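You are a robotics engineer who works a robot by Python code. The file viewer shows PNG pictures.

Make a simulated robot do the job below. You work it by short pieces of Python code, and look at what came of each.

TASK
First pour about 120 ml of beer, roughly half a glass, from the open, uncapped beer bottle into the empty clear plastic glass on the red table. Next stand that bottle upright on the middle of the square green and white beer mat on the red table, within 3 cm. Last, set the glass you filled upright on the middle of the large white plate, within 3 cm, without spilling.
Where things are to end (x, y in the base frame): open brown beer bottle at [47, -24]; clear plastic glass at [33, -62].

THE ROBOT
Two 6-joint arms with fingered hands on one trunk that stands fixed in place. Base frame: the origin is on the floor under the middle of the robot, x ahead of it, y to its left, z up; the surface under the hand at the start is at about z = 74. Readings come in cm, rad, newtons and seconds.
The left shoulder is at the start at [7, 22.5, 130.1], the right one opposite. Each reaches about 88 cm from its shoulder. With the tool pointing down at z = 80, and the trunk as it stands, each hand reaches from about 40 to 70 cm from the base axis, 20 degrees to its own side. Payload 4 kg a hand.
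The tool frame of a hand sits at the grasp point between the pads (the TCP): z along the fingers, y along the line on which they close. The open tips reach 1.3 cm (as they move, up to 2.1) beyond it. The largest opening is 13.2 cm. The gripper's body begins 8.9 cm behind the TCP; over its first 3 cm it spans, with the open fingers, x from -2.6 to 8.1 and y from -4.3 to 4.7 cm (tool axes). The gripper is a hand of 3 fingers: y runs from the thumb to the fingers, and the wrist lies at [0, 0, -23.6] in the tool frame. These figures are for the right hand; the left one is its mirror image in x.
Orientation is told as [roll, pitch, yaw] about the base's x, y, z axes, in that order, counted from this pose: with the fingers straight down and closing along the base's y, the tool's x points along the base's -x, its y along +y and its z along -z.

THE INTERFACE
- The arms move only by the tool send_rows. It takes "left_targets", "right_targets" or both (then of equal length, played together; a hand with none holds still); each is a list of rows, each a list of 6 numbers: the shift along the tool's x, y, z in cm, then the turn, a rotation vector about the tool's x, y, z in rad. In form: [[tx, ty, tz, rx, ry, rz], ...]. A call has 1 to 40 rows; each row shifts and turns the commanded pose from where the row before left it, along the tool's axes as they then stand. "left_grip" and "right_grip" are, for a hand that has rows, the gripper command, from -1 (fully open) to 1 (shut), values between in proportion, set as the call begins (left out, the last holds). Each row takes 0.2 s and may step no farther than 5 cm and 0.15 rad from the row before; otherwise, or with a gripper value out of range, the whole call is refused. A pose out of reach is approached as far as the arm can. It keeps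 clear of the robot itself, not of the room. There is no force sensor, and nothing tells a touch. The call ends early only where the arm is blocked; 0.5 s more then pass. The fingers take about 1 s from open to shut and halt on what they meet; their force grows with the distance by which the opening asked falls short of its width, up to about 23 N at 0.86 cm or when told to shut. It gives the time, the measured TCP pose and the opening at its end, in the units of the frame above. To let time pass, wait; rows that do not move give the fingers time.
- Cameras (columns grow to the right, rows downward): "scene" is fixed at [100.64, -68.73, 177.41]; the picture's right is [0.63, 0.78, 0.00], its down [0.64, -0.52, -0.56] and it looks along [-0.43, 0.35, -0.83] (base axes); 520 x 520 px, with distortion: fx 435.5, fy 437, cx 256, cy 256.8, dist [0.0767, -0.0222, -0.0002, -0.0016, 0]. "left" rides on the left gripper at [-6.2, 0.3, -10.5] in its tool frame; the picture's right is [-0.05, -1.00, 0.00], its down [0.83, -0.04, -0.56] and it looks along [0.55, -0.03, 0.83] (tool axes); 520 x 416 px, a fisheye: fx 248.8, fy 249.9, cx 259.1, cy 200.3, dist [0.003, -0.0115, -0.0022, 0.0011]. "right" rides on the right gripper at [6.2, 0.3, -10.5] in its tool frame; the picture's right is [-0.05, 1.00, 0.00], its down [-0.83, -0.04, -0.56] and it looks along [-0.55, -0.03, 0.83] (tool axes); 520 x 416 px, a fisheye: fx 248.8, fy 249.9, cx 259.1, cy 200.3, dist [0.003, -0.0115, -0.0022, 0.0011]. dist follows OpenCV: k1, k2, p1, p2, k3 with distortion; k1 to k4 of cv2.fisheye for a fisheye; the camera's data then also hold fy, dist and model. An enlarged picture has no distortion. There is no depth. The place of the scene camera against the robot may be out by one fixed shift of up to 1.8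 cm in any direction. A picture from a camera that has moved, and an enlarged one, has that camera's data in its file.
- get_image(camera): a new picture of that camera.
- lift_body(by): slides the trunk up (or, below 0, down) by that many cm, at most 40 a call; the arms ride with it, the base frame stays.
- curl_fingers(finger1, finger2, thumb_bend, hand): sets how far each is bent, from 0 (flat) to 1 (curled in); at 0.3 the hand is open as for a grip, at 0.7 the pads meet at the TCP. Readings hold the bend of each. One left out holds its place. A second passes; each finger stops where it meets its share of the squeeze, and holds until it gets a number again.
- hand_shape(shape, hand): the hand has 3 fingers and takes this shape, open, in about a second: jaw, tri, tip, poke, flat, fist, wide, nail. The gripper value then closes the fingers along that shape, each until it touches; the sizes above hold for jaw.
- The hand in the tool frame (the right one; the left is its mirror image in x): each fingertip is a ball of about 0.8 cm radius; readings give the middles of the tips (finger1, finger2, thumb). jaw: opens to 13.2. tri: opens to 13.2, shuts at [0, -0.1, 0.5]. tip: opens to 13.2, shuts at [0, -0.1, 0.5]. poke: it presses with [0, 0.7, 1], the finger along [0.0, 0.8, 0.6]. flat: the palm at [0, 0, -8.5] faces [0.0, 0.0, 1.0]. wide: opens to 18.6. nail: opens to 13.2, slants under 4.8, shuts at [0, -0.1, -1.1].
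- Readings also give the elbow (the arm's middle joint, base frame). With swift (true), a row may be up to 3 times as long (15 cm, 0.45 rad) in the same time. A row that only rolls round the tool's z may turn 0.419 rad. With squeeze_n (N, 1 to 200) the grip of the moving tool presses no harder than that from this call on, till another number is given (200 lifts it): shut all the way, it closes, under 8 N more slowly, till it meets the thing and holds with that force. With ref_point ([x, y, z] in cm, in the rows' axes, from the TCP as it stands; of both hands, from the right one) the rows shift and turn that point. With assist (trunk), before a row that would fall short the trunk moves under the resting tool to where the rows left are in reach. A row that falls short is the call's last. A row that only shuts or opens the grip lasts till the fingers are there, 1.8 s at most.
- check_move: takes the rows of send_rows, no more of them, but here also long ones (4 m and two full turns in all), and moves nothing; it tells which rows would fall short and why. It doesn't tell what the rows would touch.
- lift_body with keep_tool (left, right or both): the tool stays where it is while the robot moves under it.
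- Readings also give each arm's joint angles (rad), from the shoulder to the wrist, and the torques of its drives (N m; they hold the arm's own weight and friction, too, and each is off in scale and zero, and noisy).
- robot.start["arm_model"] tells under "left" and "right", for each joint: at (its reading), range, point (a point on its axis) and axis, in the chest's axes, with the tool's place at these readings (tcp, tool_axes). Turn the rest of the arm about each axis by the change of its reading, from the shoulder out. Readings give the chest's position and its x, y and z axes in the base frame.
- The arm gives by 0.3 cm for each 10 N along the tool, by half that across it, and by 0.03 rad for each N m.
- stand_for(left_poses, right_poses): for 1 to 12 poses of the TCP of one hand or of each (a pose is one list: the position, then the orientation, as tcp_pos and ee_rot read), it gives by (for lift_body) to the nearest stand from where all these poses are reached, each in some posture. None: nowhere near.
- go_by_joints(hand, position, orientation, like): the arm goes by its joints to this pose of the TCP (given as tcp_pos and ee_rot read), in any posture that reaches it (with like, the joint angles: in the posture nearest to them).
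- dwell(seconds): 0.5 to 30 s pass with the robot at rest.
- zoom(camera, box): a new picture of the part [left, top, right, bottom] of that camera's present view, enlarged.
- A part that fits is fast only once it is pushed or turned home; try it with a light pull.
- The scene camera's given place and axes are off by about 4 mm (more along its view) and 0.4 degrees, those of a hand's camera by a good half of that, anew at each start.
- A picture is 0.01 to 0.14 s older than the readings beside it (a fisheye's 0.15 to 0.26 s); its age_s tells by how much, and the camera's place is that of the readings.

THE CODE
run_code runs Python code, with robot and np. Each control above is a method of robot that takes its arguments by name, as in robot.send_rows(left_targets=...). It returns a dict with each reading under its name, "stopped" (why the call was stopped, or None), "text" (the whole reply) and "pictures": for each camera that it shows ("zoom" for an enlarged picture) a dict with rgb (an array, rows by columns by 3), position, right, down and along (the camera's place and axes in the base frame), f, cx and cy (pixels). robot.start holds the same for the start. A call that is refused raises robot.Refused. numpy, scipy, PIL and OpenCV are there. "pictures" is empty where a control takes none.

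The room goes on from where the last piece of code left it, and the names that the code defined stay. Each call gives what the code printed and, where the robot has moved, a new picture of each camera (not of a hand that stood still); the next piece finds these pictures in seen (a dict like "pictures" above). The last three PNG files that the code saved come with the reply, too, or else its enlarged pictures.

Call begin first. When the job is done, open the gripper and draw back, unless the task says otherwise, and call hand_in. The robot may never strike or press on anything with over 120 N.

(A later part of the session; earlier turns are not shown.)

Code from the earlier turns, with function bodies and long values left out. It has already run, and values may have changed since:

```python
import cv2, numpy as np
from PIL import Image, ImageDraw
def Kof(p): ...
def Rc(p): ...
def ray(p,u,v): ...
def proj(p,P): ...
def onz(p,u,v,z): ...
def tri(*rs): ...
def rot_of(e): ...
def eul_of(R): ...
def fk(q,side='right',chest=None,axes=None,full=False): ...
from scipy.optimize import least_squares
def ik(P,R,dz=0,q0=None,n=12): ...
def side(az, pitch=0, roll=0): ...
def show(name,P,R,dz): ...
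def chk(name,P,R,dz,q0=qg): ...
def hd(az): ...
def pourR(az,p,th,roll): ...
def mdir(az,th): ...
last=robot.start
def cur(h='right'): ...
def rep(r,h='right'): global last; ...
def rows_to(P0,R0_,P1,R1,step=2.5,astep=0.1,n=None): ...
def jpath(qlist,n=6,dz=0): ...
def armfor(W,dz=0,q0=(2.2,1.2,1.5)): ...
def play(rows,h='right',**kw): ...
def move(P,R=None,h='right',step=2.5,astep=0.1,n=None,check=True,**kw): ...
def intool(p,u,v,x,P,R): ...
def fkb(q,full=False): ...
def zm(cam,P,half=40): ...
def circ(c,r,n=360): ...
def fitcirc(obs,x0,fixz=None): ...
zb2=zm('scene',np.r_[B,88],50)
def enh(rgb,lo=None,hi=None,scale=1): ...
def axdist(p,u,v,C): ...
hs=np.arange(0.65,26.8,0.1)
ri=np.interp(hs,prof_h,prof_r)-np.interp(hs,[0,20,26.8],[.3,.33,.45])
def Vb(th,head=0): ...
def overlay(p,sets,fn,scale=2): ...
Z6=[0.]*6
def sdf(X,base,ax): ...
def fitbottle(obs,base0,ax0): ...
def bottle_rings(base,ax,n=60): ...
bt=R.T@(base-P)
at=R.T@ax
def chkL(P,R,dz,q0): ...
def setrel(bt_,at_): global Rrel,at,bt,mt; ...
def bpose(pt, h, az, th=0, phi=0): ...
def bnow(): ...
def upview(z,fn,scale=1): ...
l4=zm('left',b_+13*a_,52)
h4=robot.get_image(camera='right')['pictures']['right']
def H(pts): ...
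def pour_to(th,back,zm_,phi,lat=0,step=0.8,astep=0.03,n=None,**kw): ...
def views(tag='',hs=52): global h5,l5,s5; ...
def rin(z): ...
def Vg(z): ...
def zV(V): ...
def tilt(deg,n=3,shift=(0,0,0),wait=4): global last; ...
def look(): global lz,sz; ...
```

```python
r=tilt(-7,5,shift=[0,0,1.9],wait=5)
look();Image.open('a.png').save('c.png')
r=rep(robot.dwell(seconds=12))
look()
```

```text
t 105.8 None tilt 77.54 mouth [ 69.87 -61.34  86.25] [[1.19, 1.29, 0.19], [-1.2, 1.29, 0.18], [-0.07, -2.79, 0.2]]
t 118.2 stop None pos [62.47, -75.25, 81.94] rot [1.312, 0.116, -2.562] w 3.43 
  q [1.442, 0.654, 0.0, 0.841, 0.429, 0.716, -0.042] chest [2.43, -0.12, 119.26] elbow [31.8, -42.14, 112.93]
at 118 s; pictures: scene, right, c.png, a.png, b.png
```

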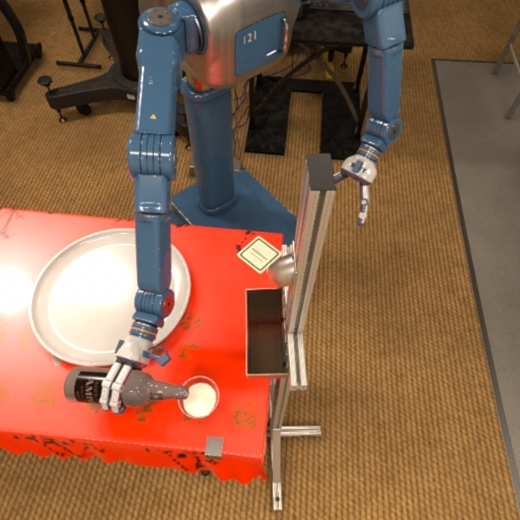

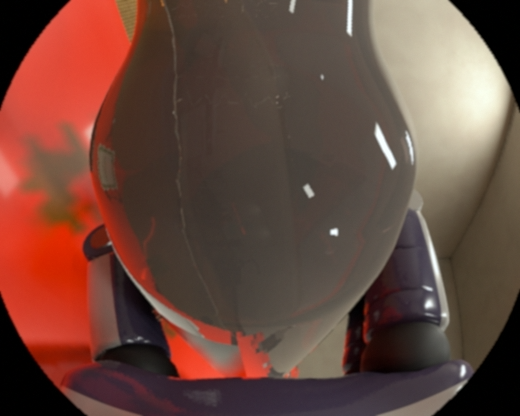

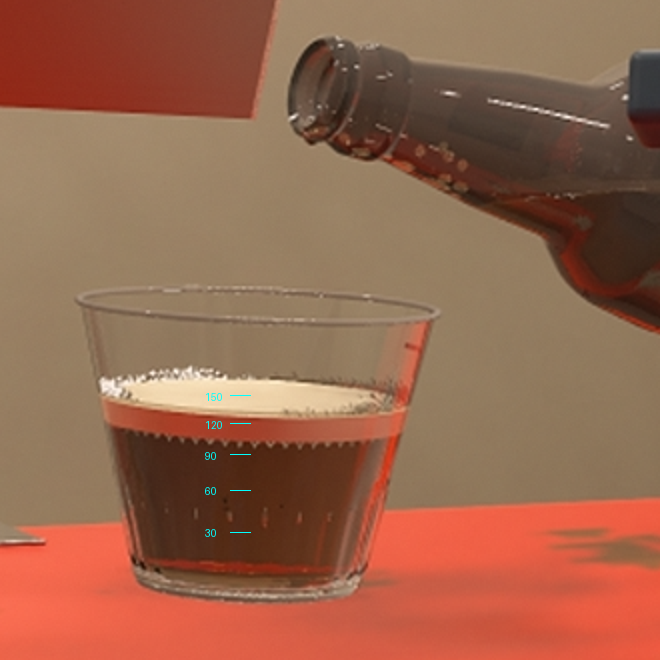

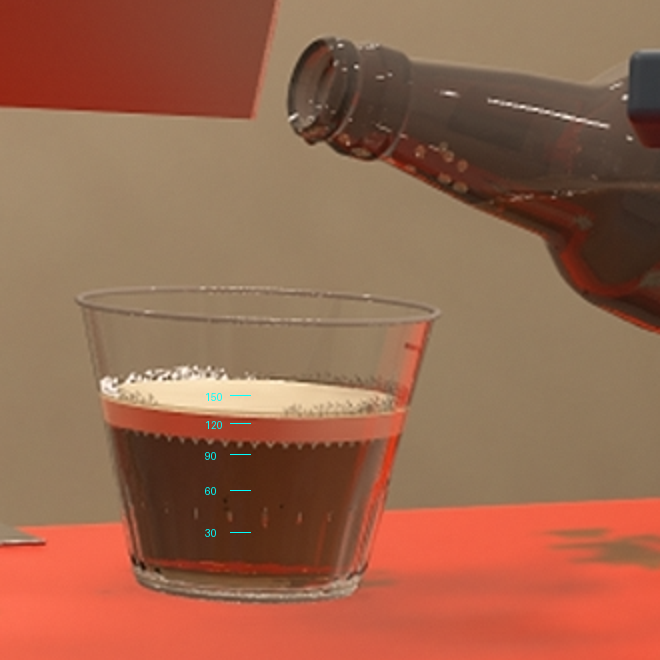

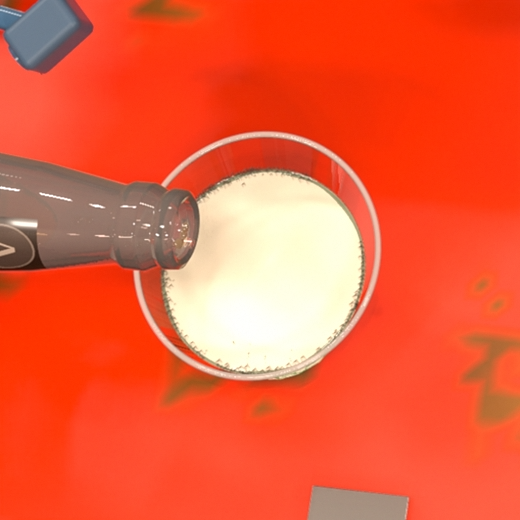

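```python
lzF=lz
r=pour_to(70,1.3,89.4,12,lat=-0.2,astep=0.02)
if r: r=pour_to(55,2,95,10,astep=0.03)
if r: r=pour_to(35,7,101.5,7)
if r: r=pour_to(18,12.5,105.3,4)
if r: r=pour_to(0,18,106.8,0)
r=rep(robot.dwell(seconds=2))
b_,a_,m_=bnow()
l6=zm('left',b_+13.5*a_,46);h6=robot.get_image(camera='right')['pictures']['right'];s6=zm('scene',b_+13*a_,45)
enh(l6['rgb'][::-1,::-1],10,170,2).save('a.png');enh(cv2.GaussianBlur(h6['rgb'],(0,0),.7),40,130,2).save('b.png');Image.fromarray(s6['rgb']).save('c.png')
```

```text
t 119.9 stop None pos [63.1, -74.77, 83.28] rot [1.277, 0.24, -2.565] w 3.43 
  q [1.524, 0.684, 0.0, 0.918, 0.344, 0.698, 0.096] chest [2.4, -0.11, 119.26] elbow [31.72, -42.95, 115.05]
  tilt 70.2 mouth [ 70.  -61.3  89.5] base [ 53.2 -80.1  80.4] [[1.19, 1.29, 0.19], [-1.2, 1.29, 0.18], [-0.07, -2.79, 0.2]]
t 122.1 stop None pos [64.08, -74.06, 85.17] rot [1.234, 0.508, -2.592] w 3.37 
  q [1.618, 0.721, 0.0, 0.998, 0.209, 0.696, 0.391] chest [2.42, -0.12, 119.26] elbow [31.37, -43.77, 117.47]
  tilt 54.8 mouth [ 69.5 -62.1  94.9] base [ 55.  -78.5  79.5] [[1.19, 1.29, 0.19], [-1.2, 1.29, 0.18], [-0.07, -2.79, 0.2]]
t 125.0 stop None pos [63.21, -74.79, 88.23] rot [1.132, 0.844, -2.702] w 3.37 
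  q [1.759, 0.822, 0.0, 1.11, 0.023, 0.71, 0.752] chest [2.43, -0.12, 119.26] elbow [29.2, -46.4, 120.3]
  tilt 35.1 mouth [ 66.1 -65.7 101.5] base [ 55.8 -77.2  79.6] [[1.19, 1.29, 0.19], [-1.2, 1.29, 0.18], [-0.07, -2.79, 0.2]]
t 127.7 stop None pos [62.42, -75.79, 90.09] rot [0.895, 1.118, -2.951] w 3.36 
  q [1.841, 0.902, 0.0, 1.148, -0.11, 0.695, 1.068] chest [2.4, -0.11, 119.26] elbow [26.93, -47.78, 122.02]
  tilt 17.8 mouth [ 62.5 -69.8 105.3] base [ 57.  -75.9  79.8] [[1.19, 1.29, 0.19], [-1.2, 1.29, 0.18], [-0.07, -2.79, 0.2]]
t 130.3 stop None pos [61.92, -76.55, 90.85] rot [0.136, 1.292, 2.551] w 3.34 
  q [1.873, 0.942, 0.0, 1.152, -0.188, 0.679, 1.407] chest [2.41, -0.12, 119.26] elbow [25.94, -48.51, 121.96]
  tilt 0.4 mouth [ 59.  -74.1 106.7] base [ 58.9 -73.9  79.9] [[1.19, 1.29, 0.19], [-1.2, 1.29, 0.18], [-0.07, -2.79, 0.2]]
t 132.3 stop None pos [61.94, -76.54, 90.84] rot [0.139, 1.293, 2.554] w 3.34 
  q [1.873, 0.942, 0.0, 1.152, -0.188, 0.679, 1.405] chest [2.42, -0.12, 119.26] elbow [26.11, -48.66, 121.7]
at 132 s; pictures: scene, right, a.png, b.png, c.png
```

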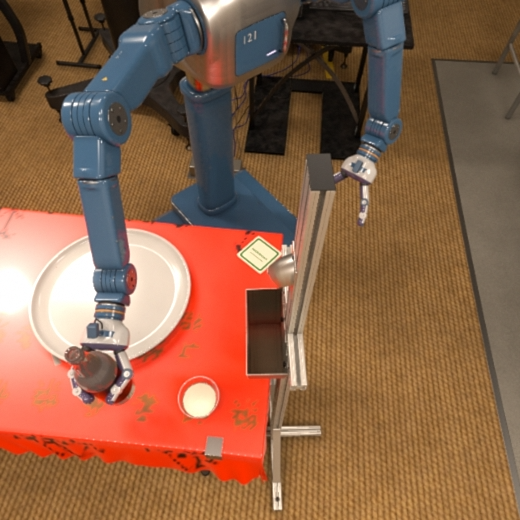

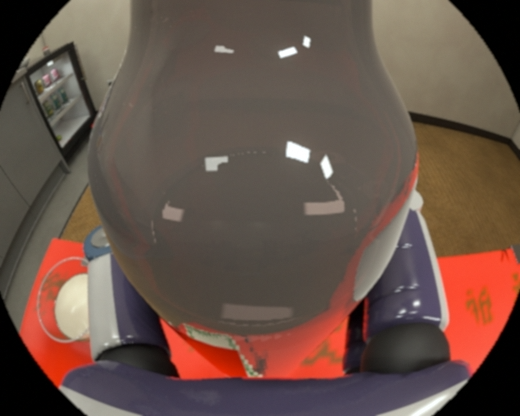

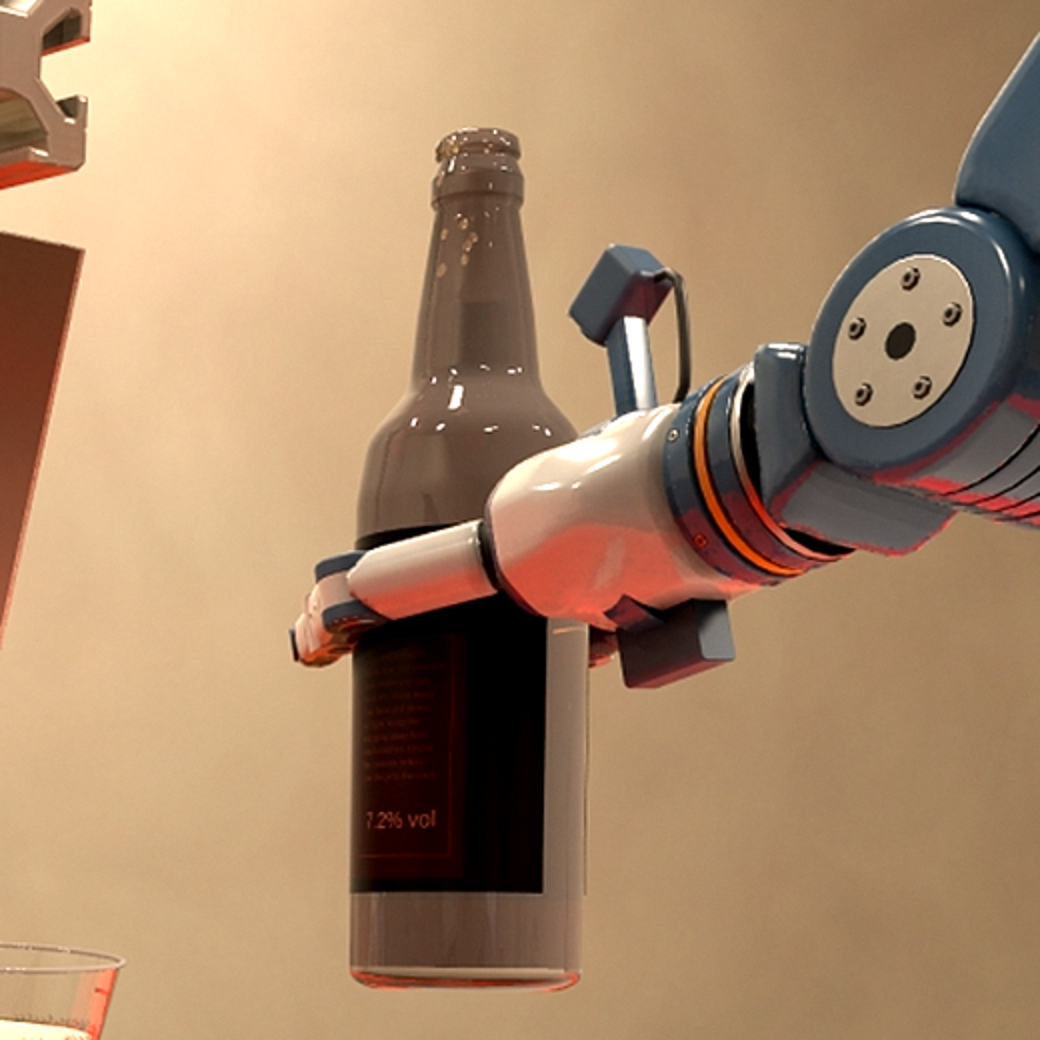

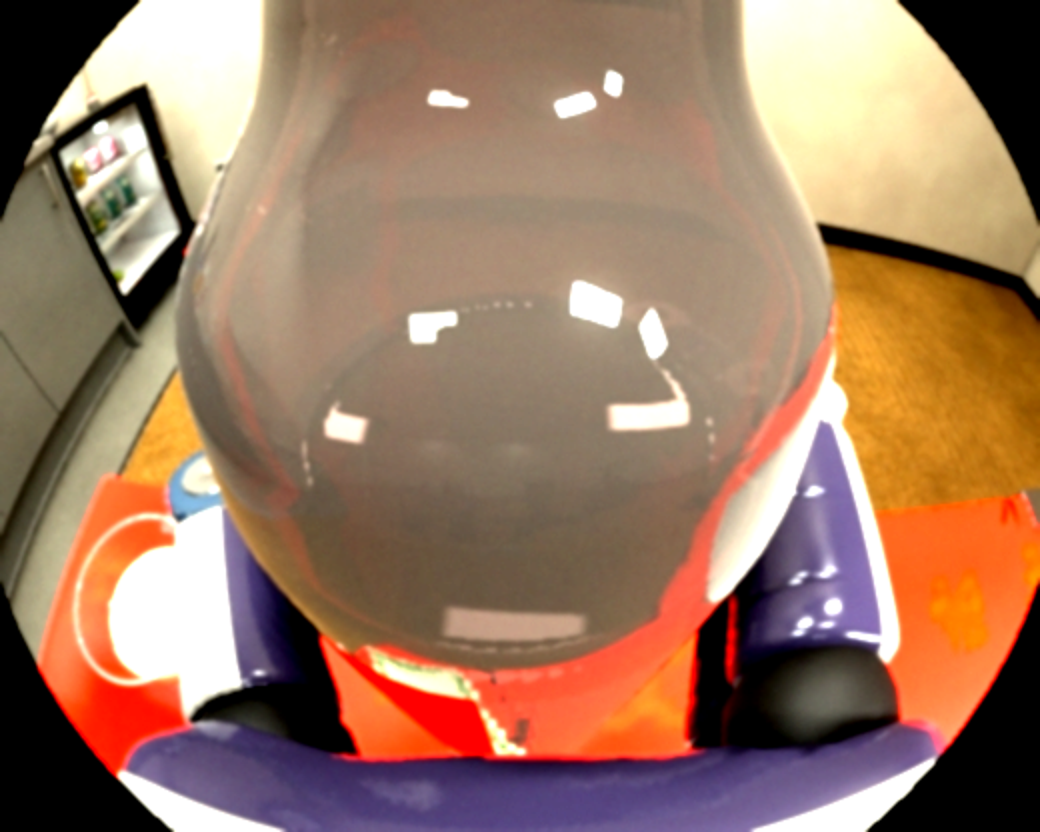

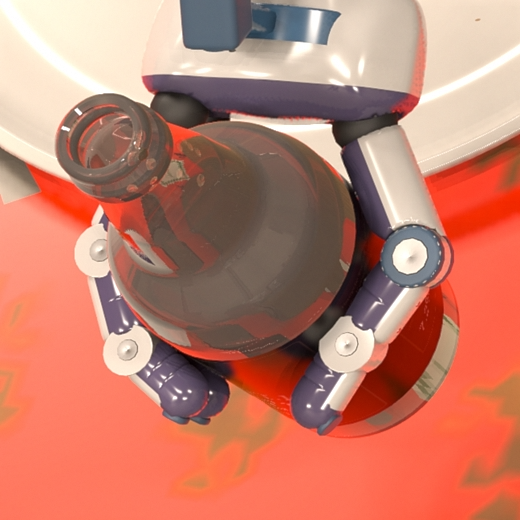

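```python
obs=[(l6,[(519-(u-.5)/2,519-(v-.5)/2) for u,v in [(351,965),(582,965),(465,991),(353,750),(587,750),(358,500),(424,300),(531,300),(432,190),(524,190),(478,127),(385,418),(557,412)]]),
     (h6,H([(177,330),(835,310),(262,40),(744,40),(280,590),(760,535),(222,165),(790,180)])),
     (s6,[(55,135),(105,93),(459,335),(360,436),(250,122)])]
base,ax=fitbottle(obs,b_,a_);P,R=cur();print(R.T@(base-P),R.T@ax,'was',bt,at)
def fitlevel(p,pts,base,ax,h0):
    def f(x):
        c=base+x[0]*ax;res=[]
        for u,v in pts:
            Q=onz(p,u,v,c[2]);res.append(np.hypot(*(Q-c)[:2])-x[1])
        return res
    s=least_squares(f,[h0,3]);return s.x,s.fun.round(2)
pts=H([(500,303),(305,460),(712,445),(510,653),(330,385),(590,640),(450,645),(680,390)])
print('after',fitlevel(h6,pts,base,ax,13))
# hand-camera-only pose fit for consistency
obs4=[(h4,H([(181,330),(851,300),(246,60),(776,50),(300,600),(760,555),(222,200),(800,175)])),(l4,H([(502,60),(732,85),(620,46),(478,330),(710,330),(690,520),(497,750),(606,750),(493,860),(588,860),(535,924)]))]
b4,a4=fitbottle(obs4,[54.4,-61.8,80.7],[0,0,1])
print('before',fitlevel(h4,H([(224,195),(790,160),(450,236),(650,220),(530,83),(400,100),(690,110)]),b4,a4,18))
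for h in (12.5,13,13.5,14,14.5,15,17.5,18,18.5,19): print(h,round((np.pi*ri[hs<h]**2).sum()*.1))
e1=np.array([1,0,0.])
overlay(h6,[(circ(base+h*ax,3.33,120),c) for h,c in ((12.5,'lime'),(13.5,'cyan'),(14.5,'yellow'))],'a.png',2)
```

```text
res [ 0.08 -0.01  0.36  0.06 -0.05  0.14 -0.   -0.16  0.06 -0.19 -0.16 -0.01 -0.33  0.12  0.19 -0.03  0.06  0.08  0.05  0.03  0.08  0.7   0.22 -0.57 -0.12  0.11]
[-11.859  -0.939  -2.009] [ 0.979  0.055 -0.194] was [-11.591  -0.364  -0.881] [ 0.963  0.038 -0.266]
after (array([14.055,  3.055]), array([ 0.03, -0.04,  0.02,  0.01,  0.08,  0.05, -0.02, -0.13]))
res [ 0.26  0.49  0.01  0.28  0.16  0.24  0.09  0.3   0.05  0.08  0.3  -0.2   0.05  0.02 -0.16  0.   -0.16  0.03 -0.19]
before (array([18.653,  2.236]), array([ 0.3 ,  0.42, -0.25, -0.14, -0.17, -0.14, -0.03]))
12.5 417
13 435
13.5 452
14 469
14.5 486
15 503
17.5 577
18 587
18.5 596
19 602
at 132 s; pictures: a.png
```

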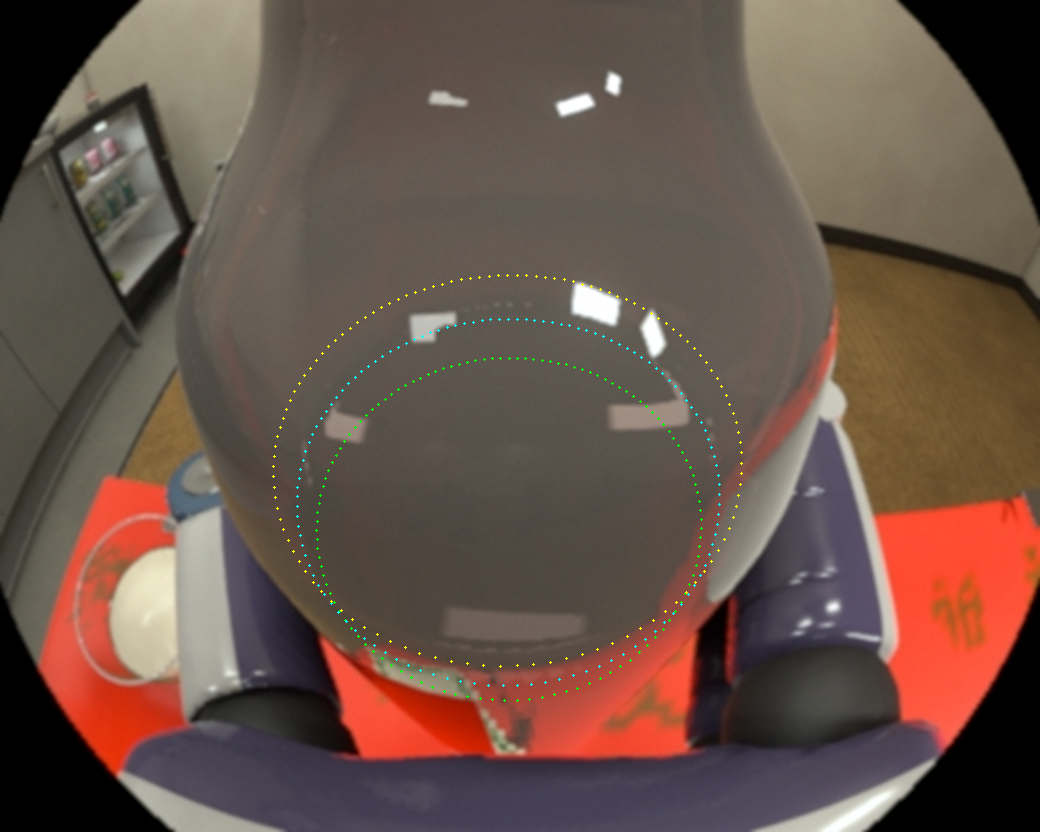

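```python
setrel(R.T@(base-P),R.T@ax)
r=move(cur('left')[0]+[0,10,0],side(-92,40,0),h='left')
r=rep(robot.lift_body(by=10.6))
print(bnow(),r['right_fingertips'],r['left_tcp_pos'])
r=move(*bpose([53,-63,83],0,-22),step=1.0,astep=0.03)
if r: r=move(*bpose([49,-48,82],0,5),step=1.0,astep=0.04)
if r: r=move(*bpose([47.5,-34,80.5],0,20),step=1.0,astep=0.04)
print(bnow(),last['right_fingertips'])
```

```text
t 134.1 stop None pos [54.1, 7.96, 85.13] rot [0.004, 0.876, 1.531] w 13.21 
  q [1.979, 0.106, 0.0, 1.574, 1.127, -0.951, 2.051] chest [2.4, -0.15, 119.26] elbow [37.64, 25.76, 129.04]
t 136.0 stop None pos [62.08, -76.53, 101.45] rot [0.137, 1.295, 2.552] w 3.34 
  q [1.888, 0.953, 0.0, 1.166, -0.194, 0.684, 1.395] chest [2.7, -0.21, 129.66] elbow [25.67, -48.76, 132.74]
(array([ 58.577, -72.737,  90.546]), array([ 0.046, -0.065,  0.997]), array([ 59.813, -74.482, 117.261])) [[1.19, 1.29, 0.19], [-1.2, 1.29, 0.18], [-0.07, -2.79, 0.2]] [54.22, 7.88, 95.58]
t 139.4 stop None pos [56.73, -65.03, 94.22] rot [0.292, 1.369, 3.054] w 3.34 
  q [1.731, 1.012, 0.0, 1.429, -0.648, 1.133, 1.545] chest [2.58, -0.17, 129.67] elbow [24.41, -49.63, 129.56]
t 143.9 stop None pos [53.11, -47.93, 93.46] rot [0.267, 1.367, -2.781] w 3.34 
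  q [1.782, 1.094, 0.0, 1.712, -1.138, 1.239, 1.395] chest [2.57, -0.12, 129.67] elbow [22.1, -50.82, 129.76]
t 147.7 stop None pos [51.97, -32.73, 91.53] rot [0.303, 1.369, -2.487] w 3.39 
  q [1.635, 0.757, 0.0, 1.859, -1.063, 1.473, 1.267] chest [2.61, -0.17, 129.74] elbow [30.56, -44.84, 128.49]
(array([ 47.902, -33.967,  80.24 ]), array([-0.004,  0.003,  1.   ]), array([ 47.794, -33.883, 107.039])) [[1.19, 1.28, 0.21], [-1.2, 1.29, 0.18], [0.09, -2.75, 0.18]]
at 148 s; pictures: scene, right, left
```

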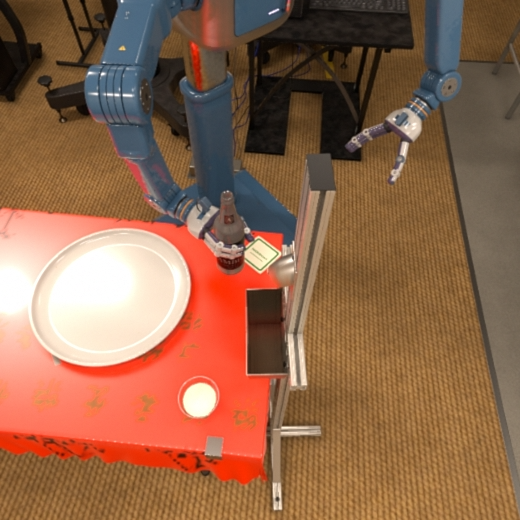

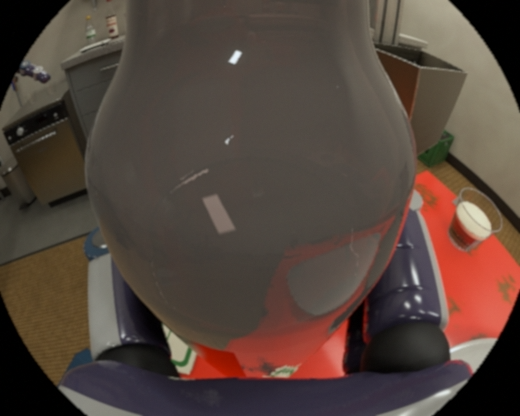

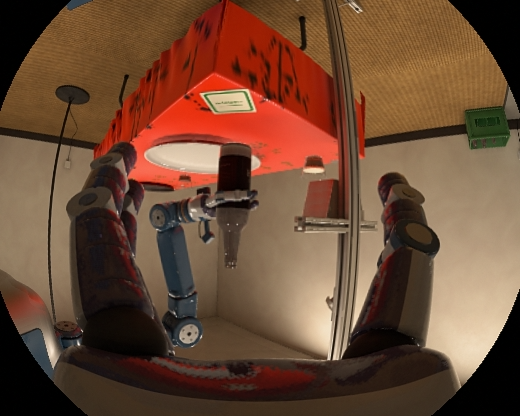

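```python
lm=zm('left',[47,-23.8,74.4],42)
Image.fromarray(lm['rgb']).save('c.png')
M=np.array([47.0,-23.8])
r=move(*bpose(np.r_[M,77.0],0,25),step=0.9,astep=0.03)
b_,a_,m_=bnow();print(b_,a_,last['right_fingertips'])
l7=zm('left',b_+12*a_,92);s7=zm('scene',b_+12*a_,48);h7=robot.get_image(camera='right')['pictures']['right']
overlay(l7,[(bottle_rings(b_,a_),'lime')],'a.png',2);overlay(s7,[(bottle_rings(b_,a_),'lime')],'b.png',2)
```

```text
t 151.3 stop None pos [50.7, -22.23, 88.36] rot [0.286, 1.368, -2.415] w 3.35 
  q [1.482, 0.379, 0.0, 1.868, -0.808, 1.682, 1.253] chest [2.51, -0.12, 129.68] elbow [36.46, -34.35, 124.11]
[ 46.723 -23.801  77.079] [-0.001  0.001  1.   ] [[1.19, 1.28, 0.21], [-1.2, 1.29, 0.18], [0.09, -2.75, 0.18]]
at 151 s; pictures: scene, right, c.png, a.png, b.png
```

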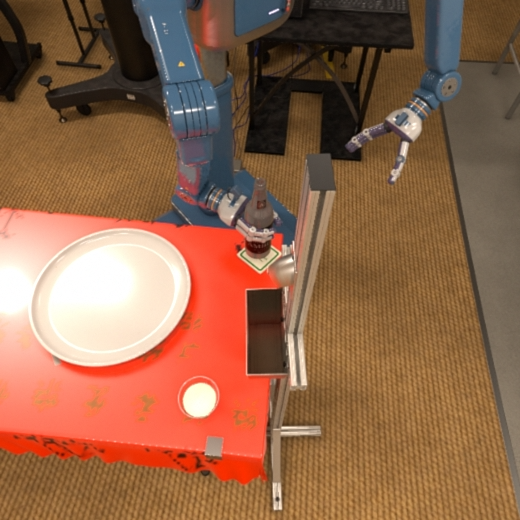

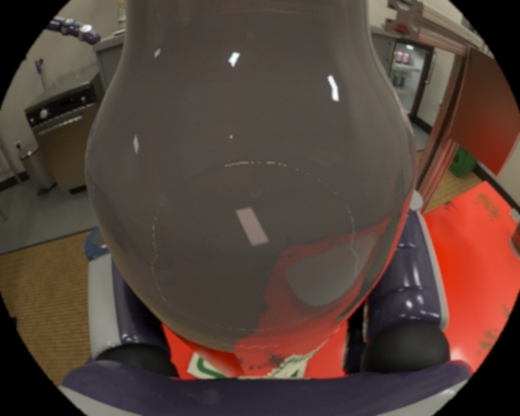

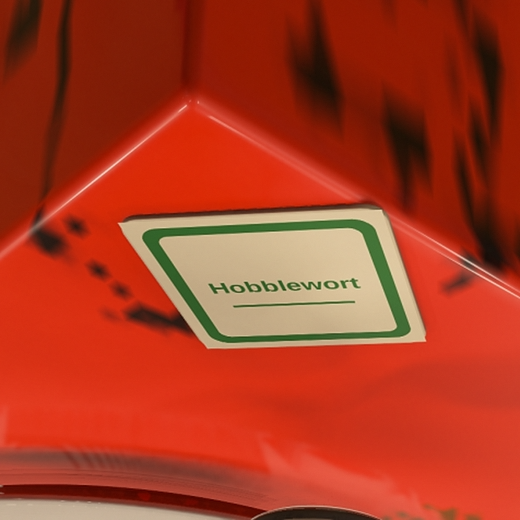

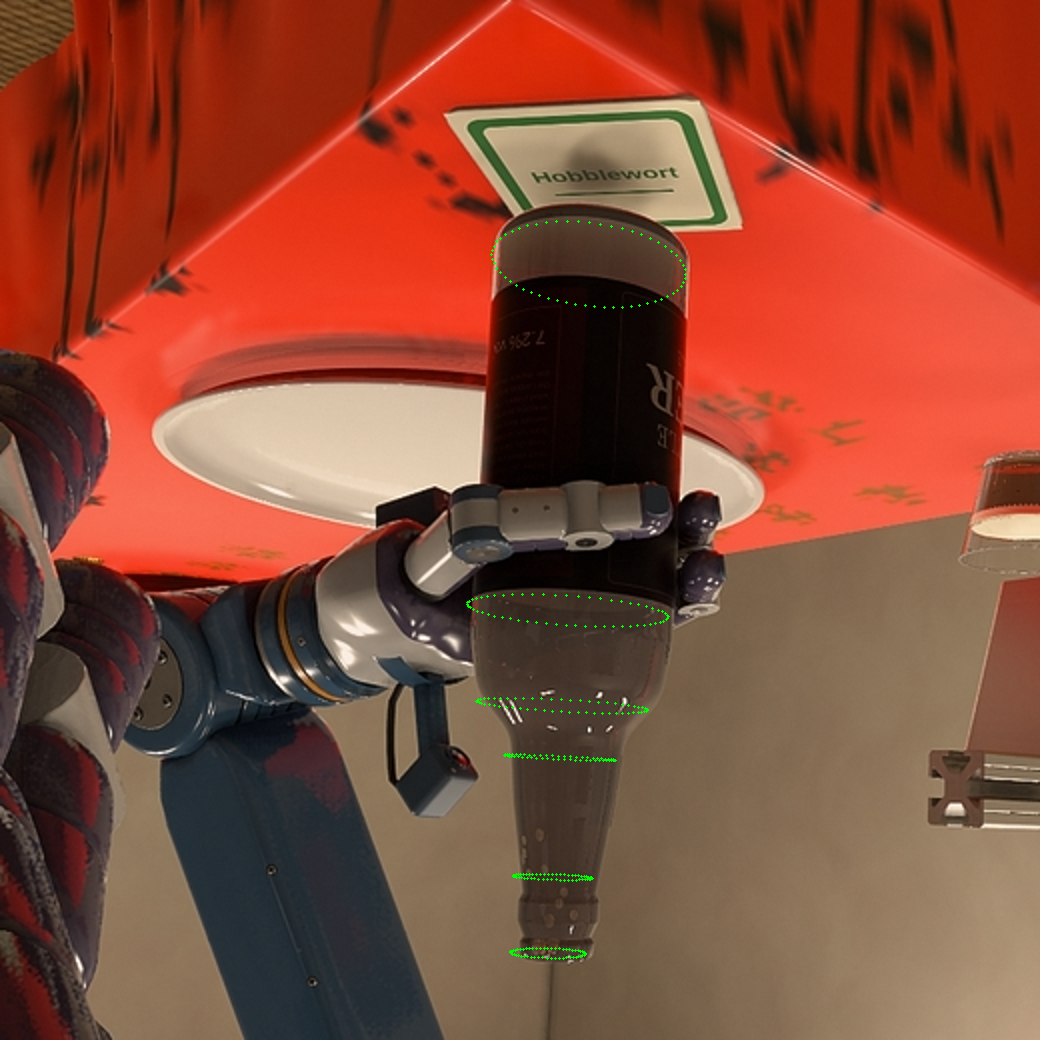

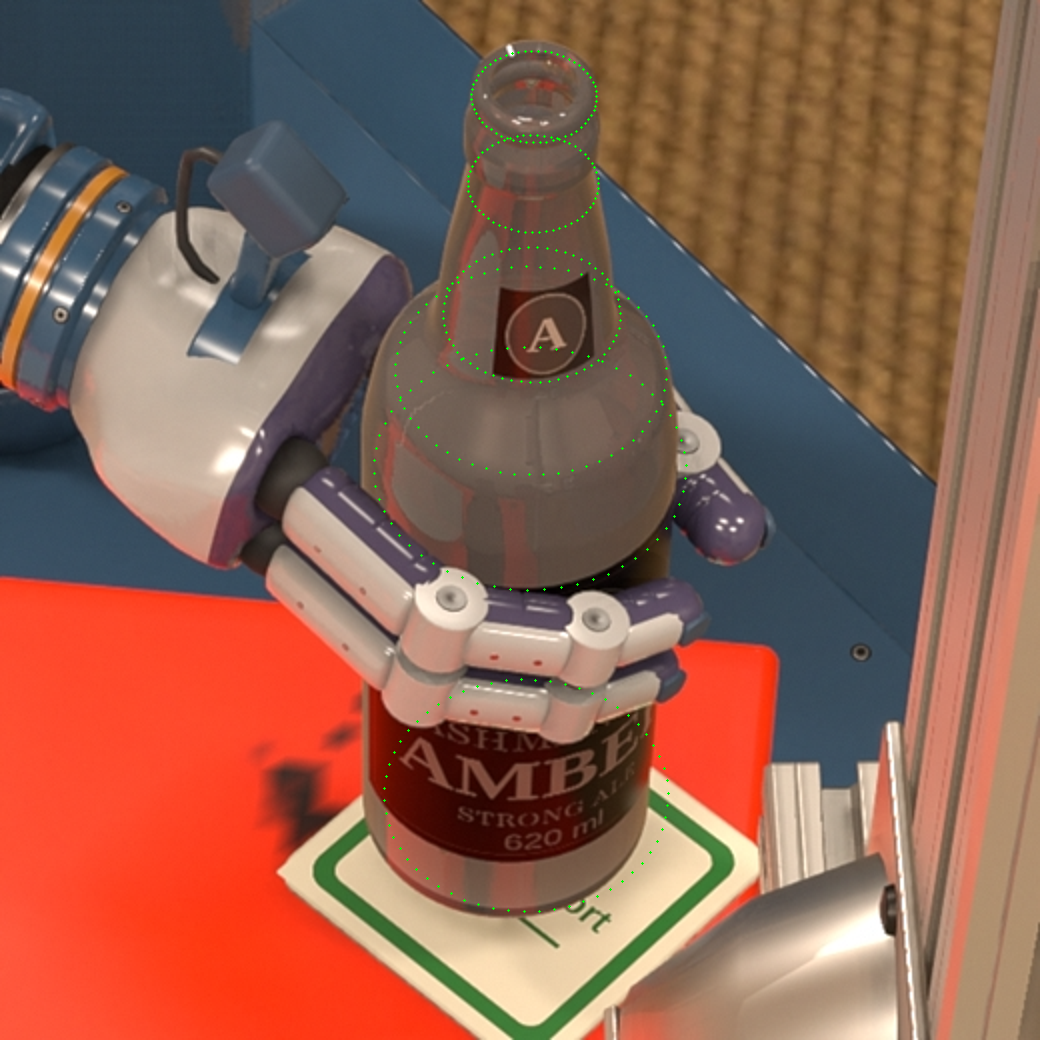

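```python
cs=[onz(lm,*x,74.45) for x in [(119,223),(384,210),(427,341),(207,349)]];print(cs,np.mean(cs,0))
print('matS',onz(s7,138.5,436,74.45))
obs=[(l7,H([(494,262),(690,265),(585,204),(484,440),(681,440),(472,640),(669,640),(513,800),(611,800),(519,910),(599,910),(555,963)])),
     (s7,H([(471,95),(598,95),(535,41),(362,440),(678,430),(363,790),(649,790),(505,915),(410,882),(605,882),(442,250),(611,250)]))]
base,ax=fitbottle(obs,b_,a_);P,R=cur();print(base,ax,R.T@(base-P),R.T@ax,'was',bt,at)
print('mat z',tri(ray(lm,207,349),ray(s7,138.5,436)),tri(ray(lm,427,341),ray(zb2,407,334)),tri(ray(lm,119,223),ray(zb2,396,140)))
```

```text
[array([ 42.122, -19.369,  74.45 ]), array([ 51.153, -18.075,  74.45 ]), array([ 52.395, -26.994,  74.45 ]), array([ 43.339, -28.369,  74.45 ])] [ 47.252 -23.202  74.45 ]
matS [ 42.782 -28.999  74.45 ]
res [-0.04  0.31  0.43 -0.08  0.11 -0.01  0.03 -0.04 -0.07 -0.15  0.01 -0.21  0.04  0.04  0.23  0.14  0.04  0.13 -0.12 -0.22 -0.1  -0.22  0.18  0.08]
[ 46.671 -24.291  77.156] [0.009 0.014 1.   ] [-11.857  -0.516  -2.272] [ 0.983  0.048 -0.18 ] was [-11.859  -0.939  -2.009] [ 0.979  0.055 -0.194]
mat z (array([ 42.981, -28.974,  74.285]), [0.25, 0.25]) (array([ 52.104, -27.606,  74.278]), [0.29, 0.29]) (array([ 41.704, -19.954,  74.242]), [0.27, 0.27])
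at 151 s; pictures: none, as the robot has not moved
```

```python
setrel(R.T@(base-P),R.T@ax)
M=np.array([47.0,-23.75])
r=move(*bpose(np.r_[M,75.4],0,25),step=0.4,astep=0.01)
print(bnow()[:2],r['right_joint torques'])
def nudge(d,n=2,wait=1,h='right',**kw):
    global last
    P,R=cur(h);rows=[[float(x) for x in np.r_[R.T@np.array(d,float)/n,0,0,0]]]*n+[Z6]*wait
    last=robot.send_rows(**{h+'_targets':rows},**kw);return last
for i in range(3):
    r=nudge([0,0,-0.3]);print(bnow()[0],r['right_joint torques'],r['right_fingertips'])
l8=zm('left',np.r_[M,76],42);upview(l8,'a.png',2)
```

```text
t 152.8 stop None pos [50.94, -22.12, 86.43] rot [0.245, 1.376, -2.456] w 3.34 
  q [1.422, 0.337, 0.0, 1.796, -0.771, 1.7, 1.295] chest [2.51, -0.14, 129.68] elbow [36.53, -33.2, 122.21]
(array([ 46.919, -24.05 ,  75.2  ]), array([0.008, 0.002, 1.   ])) [13.59, -2.02, -1.95, 0.14, -0.66, 3.06, 1.02]
[ 46.907 -23.846  75.096] [14.95, -1.06, -2.62, -0.01, -0.95, 3.01, 0.79] [[1.19, 1.28, 0.21], [-1.2, 1.29, 0.18], [0.09, -2.75, 0.18]]
[ 46.94  -23.862  74.7  ] [13.72, -1.43, -2.68, 1.24, -0.65, 3.2, 0.95] [[1.19, 1.28, 0.21], [-1.2, 1.29, 0.18], [0.09, -2.75, 0.18]]
[ 46.762 -23.854  74.7  ] [13.45, -0.97, -2.36, 0.62, -0.61, 1.69, 1.08] [[1.11, 1.28, 0.2], [-1.2, 1.29, 0.18], [0.09, -2.75, 0.18]]
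at 155 s; pictures: scene, right, a.png
```

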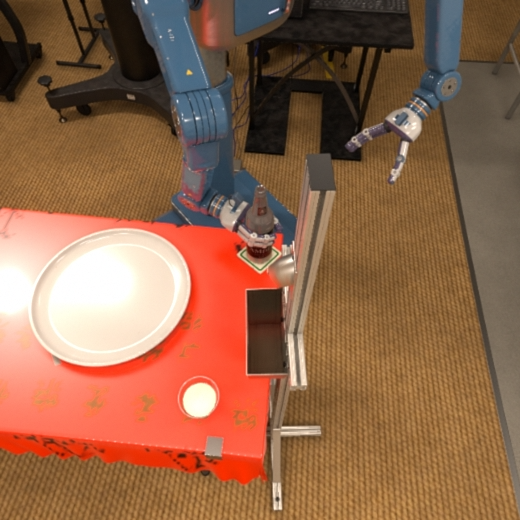

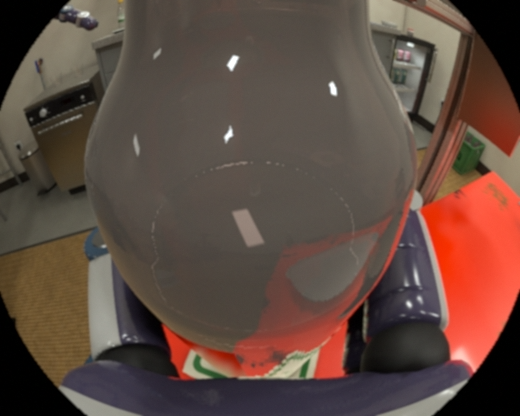

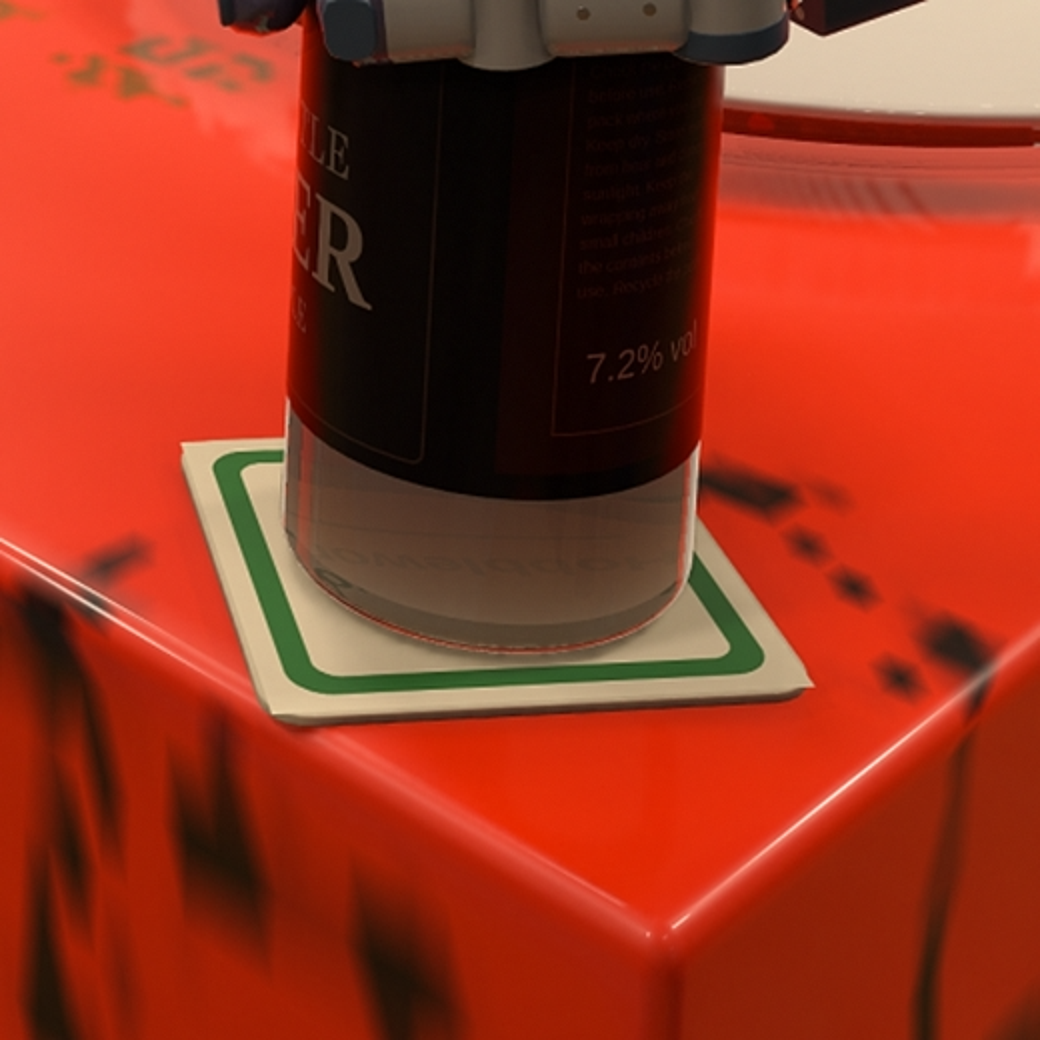

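```python
r=nudge([0,0,-0.1])
for g in (0.4,0.15,-0.2,-1):
    r=play([Z6]*3,right_grip=g);print(r['right_fingertips'],r['right_joint torques'])
l8=zm('left',np.r_[M,86],92);upview(l8,'a.png',1.5)
```

```text
t 156.8 stop None pos [50.83, -21.91, 85.56] rot [0.266, 1.382, -2.437] w 3.84 
  q [1.389, 0.318, 0.0, 1.756, -0.754, 1.707, 1.309] chest [2.45, 0.0, 129.68] elbow [36.83, -32.71, 121.18]
[[1.2, 1.58, 0.17], [-1.2, 1.64, 0.26], [-0.04, -3.08, 0.28]] [11.03, -2.03, -2.71, 0.03, -0.34, 1.23, 0.93]
t 158.2 stop None pos [50.84, -21.88, 85.53] rot [0.27, 1.383, -2.433] w 5.6 
  q [1.388, 0.316, 0.0, 1.756, -0.754, 1.707, 1.309] chest [2.47, 0.01, 129.68] elbow [36.49, -32.52, 121.3]
[[1.22, 3.59, 0.44], [-1.16, 3.51, 0.5], [-0.02, -3.7, 0.38]] [11.62, -0.56, -2.76, 0.6, -0.49, 1.62, 1.0]
t 159.4 stop None pos [50.84, -21.89, 85.54] rot [0.27, 1.383, -2.433] w 7.73 
  q [1.388, 0.316, 0.0, 1.756, -0.754, 1.707, 1.309] chest [2.47, 0.01, 129.68] elbow [36.68, -32.49, 121.09]
[[1.21, 4.71, 0.54], [-1.15, 4.68, 0.49], [-0.02, -4.78, 0.37]] [11.09, -1.51, -2.4, 0.67, -0.26, 1.43, 0.86]
t 161.0 stop None pos [50.84, -21.88, 85.54] rot [0.27, 1.383, -2.433] w 13.16 
  q [1.388, 0.316, 0.0, 1.756, -0.754, 1.707, 1.309] chest [2.47, 0.01, 129.68] elbow [36.68, -32.49, 121.09]
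[[1.27, 7.45, 0.42], [-1.21, 7.44, 0.56], [0.01, -7.51, 0.43]] [11.35, -1.87, -1.69, 0.65, -0.42, 1.5, 0.95]
at 161 s; pictures: scene, right, a.png
```

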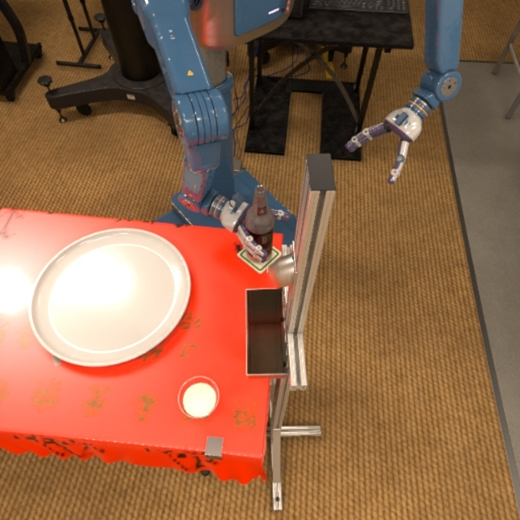

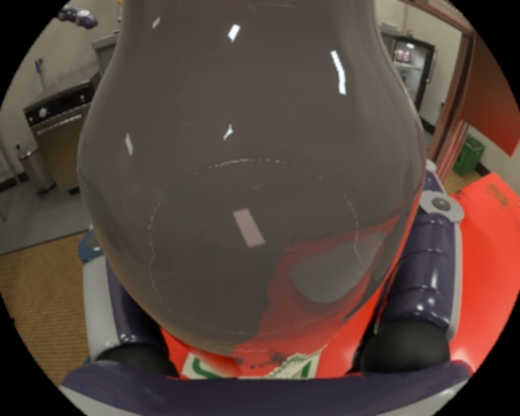

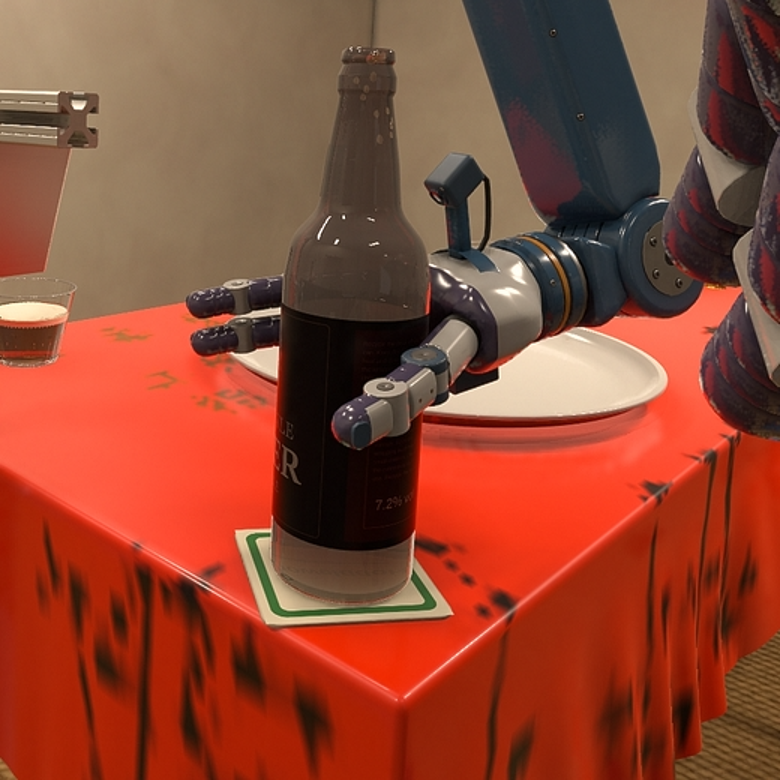

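```python
P,R=cur();hdv=R[:,2].copy();hdv[2]=0;hdv/=np.linalg.norm(hdv)
r=move(P-4*hdv+[0,0,0.5],R,step=0.8)
if r: r=move(P-13*hdv+[0,0,2.5],side(25,14),step=1.2)
if r:
    zM=robot.zoom(camera='right',box=[160,0,360,300])['pictures']['zoom'];hM=robot.get_image(camera='right')['pictures']['right']
    r=move([41,-44,90],side(12,20),step=1.5)
sM=zm('scene',np.r_[M,84],48)
```

```text
t 162.7 stop None pos [47.31, -23.53, 86.17] rot [0.27, 1.383, -2.433] w 13.16 
  q [1.365, 0.405, 0.0, 1.82, -0.852, 1.761, 1.237] chest [2.46, 0.01, 129.68] elbow [35.41, -35.24, 120.68]
t 165.3 stop None pos [39.02, -27.55, 88.0] rot [0.002, 1.331, -2.701] w 13.16 
  q [1.37, 0.731, 0.0, 1.986, -1.175, 1.695, 1.094] chest [2.45, 0.0, 129.68] elbow [29.99, -43.7, 121.94]
NOT MOVED: right hand would fall short: row 12 (row 12: the arm can't take that pose from this posture; short by 1.2 cm and 0.017 rad; no clear posture reaches the last pose from here; it does with the tool turned by [0.087, 0.017, 0.244] rad about the base axes; with assist the robot looks for a place from which the rows are in reach)
right fingertips at the last pose, as now bent (base frame): [[43.6, -50.9, 90.9], [42.8, -51.1, 88.6], [39.9, -36.5, 89.8]]
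at 165 s; pictures: scene, right, 232_zoom.png, 236_zoom.png
```

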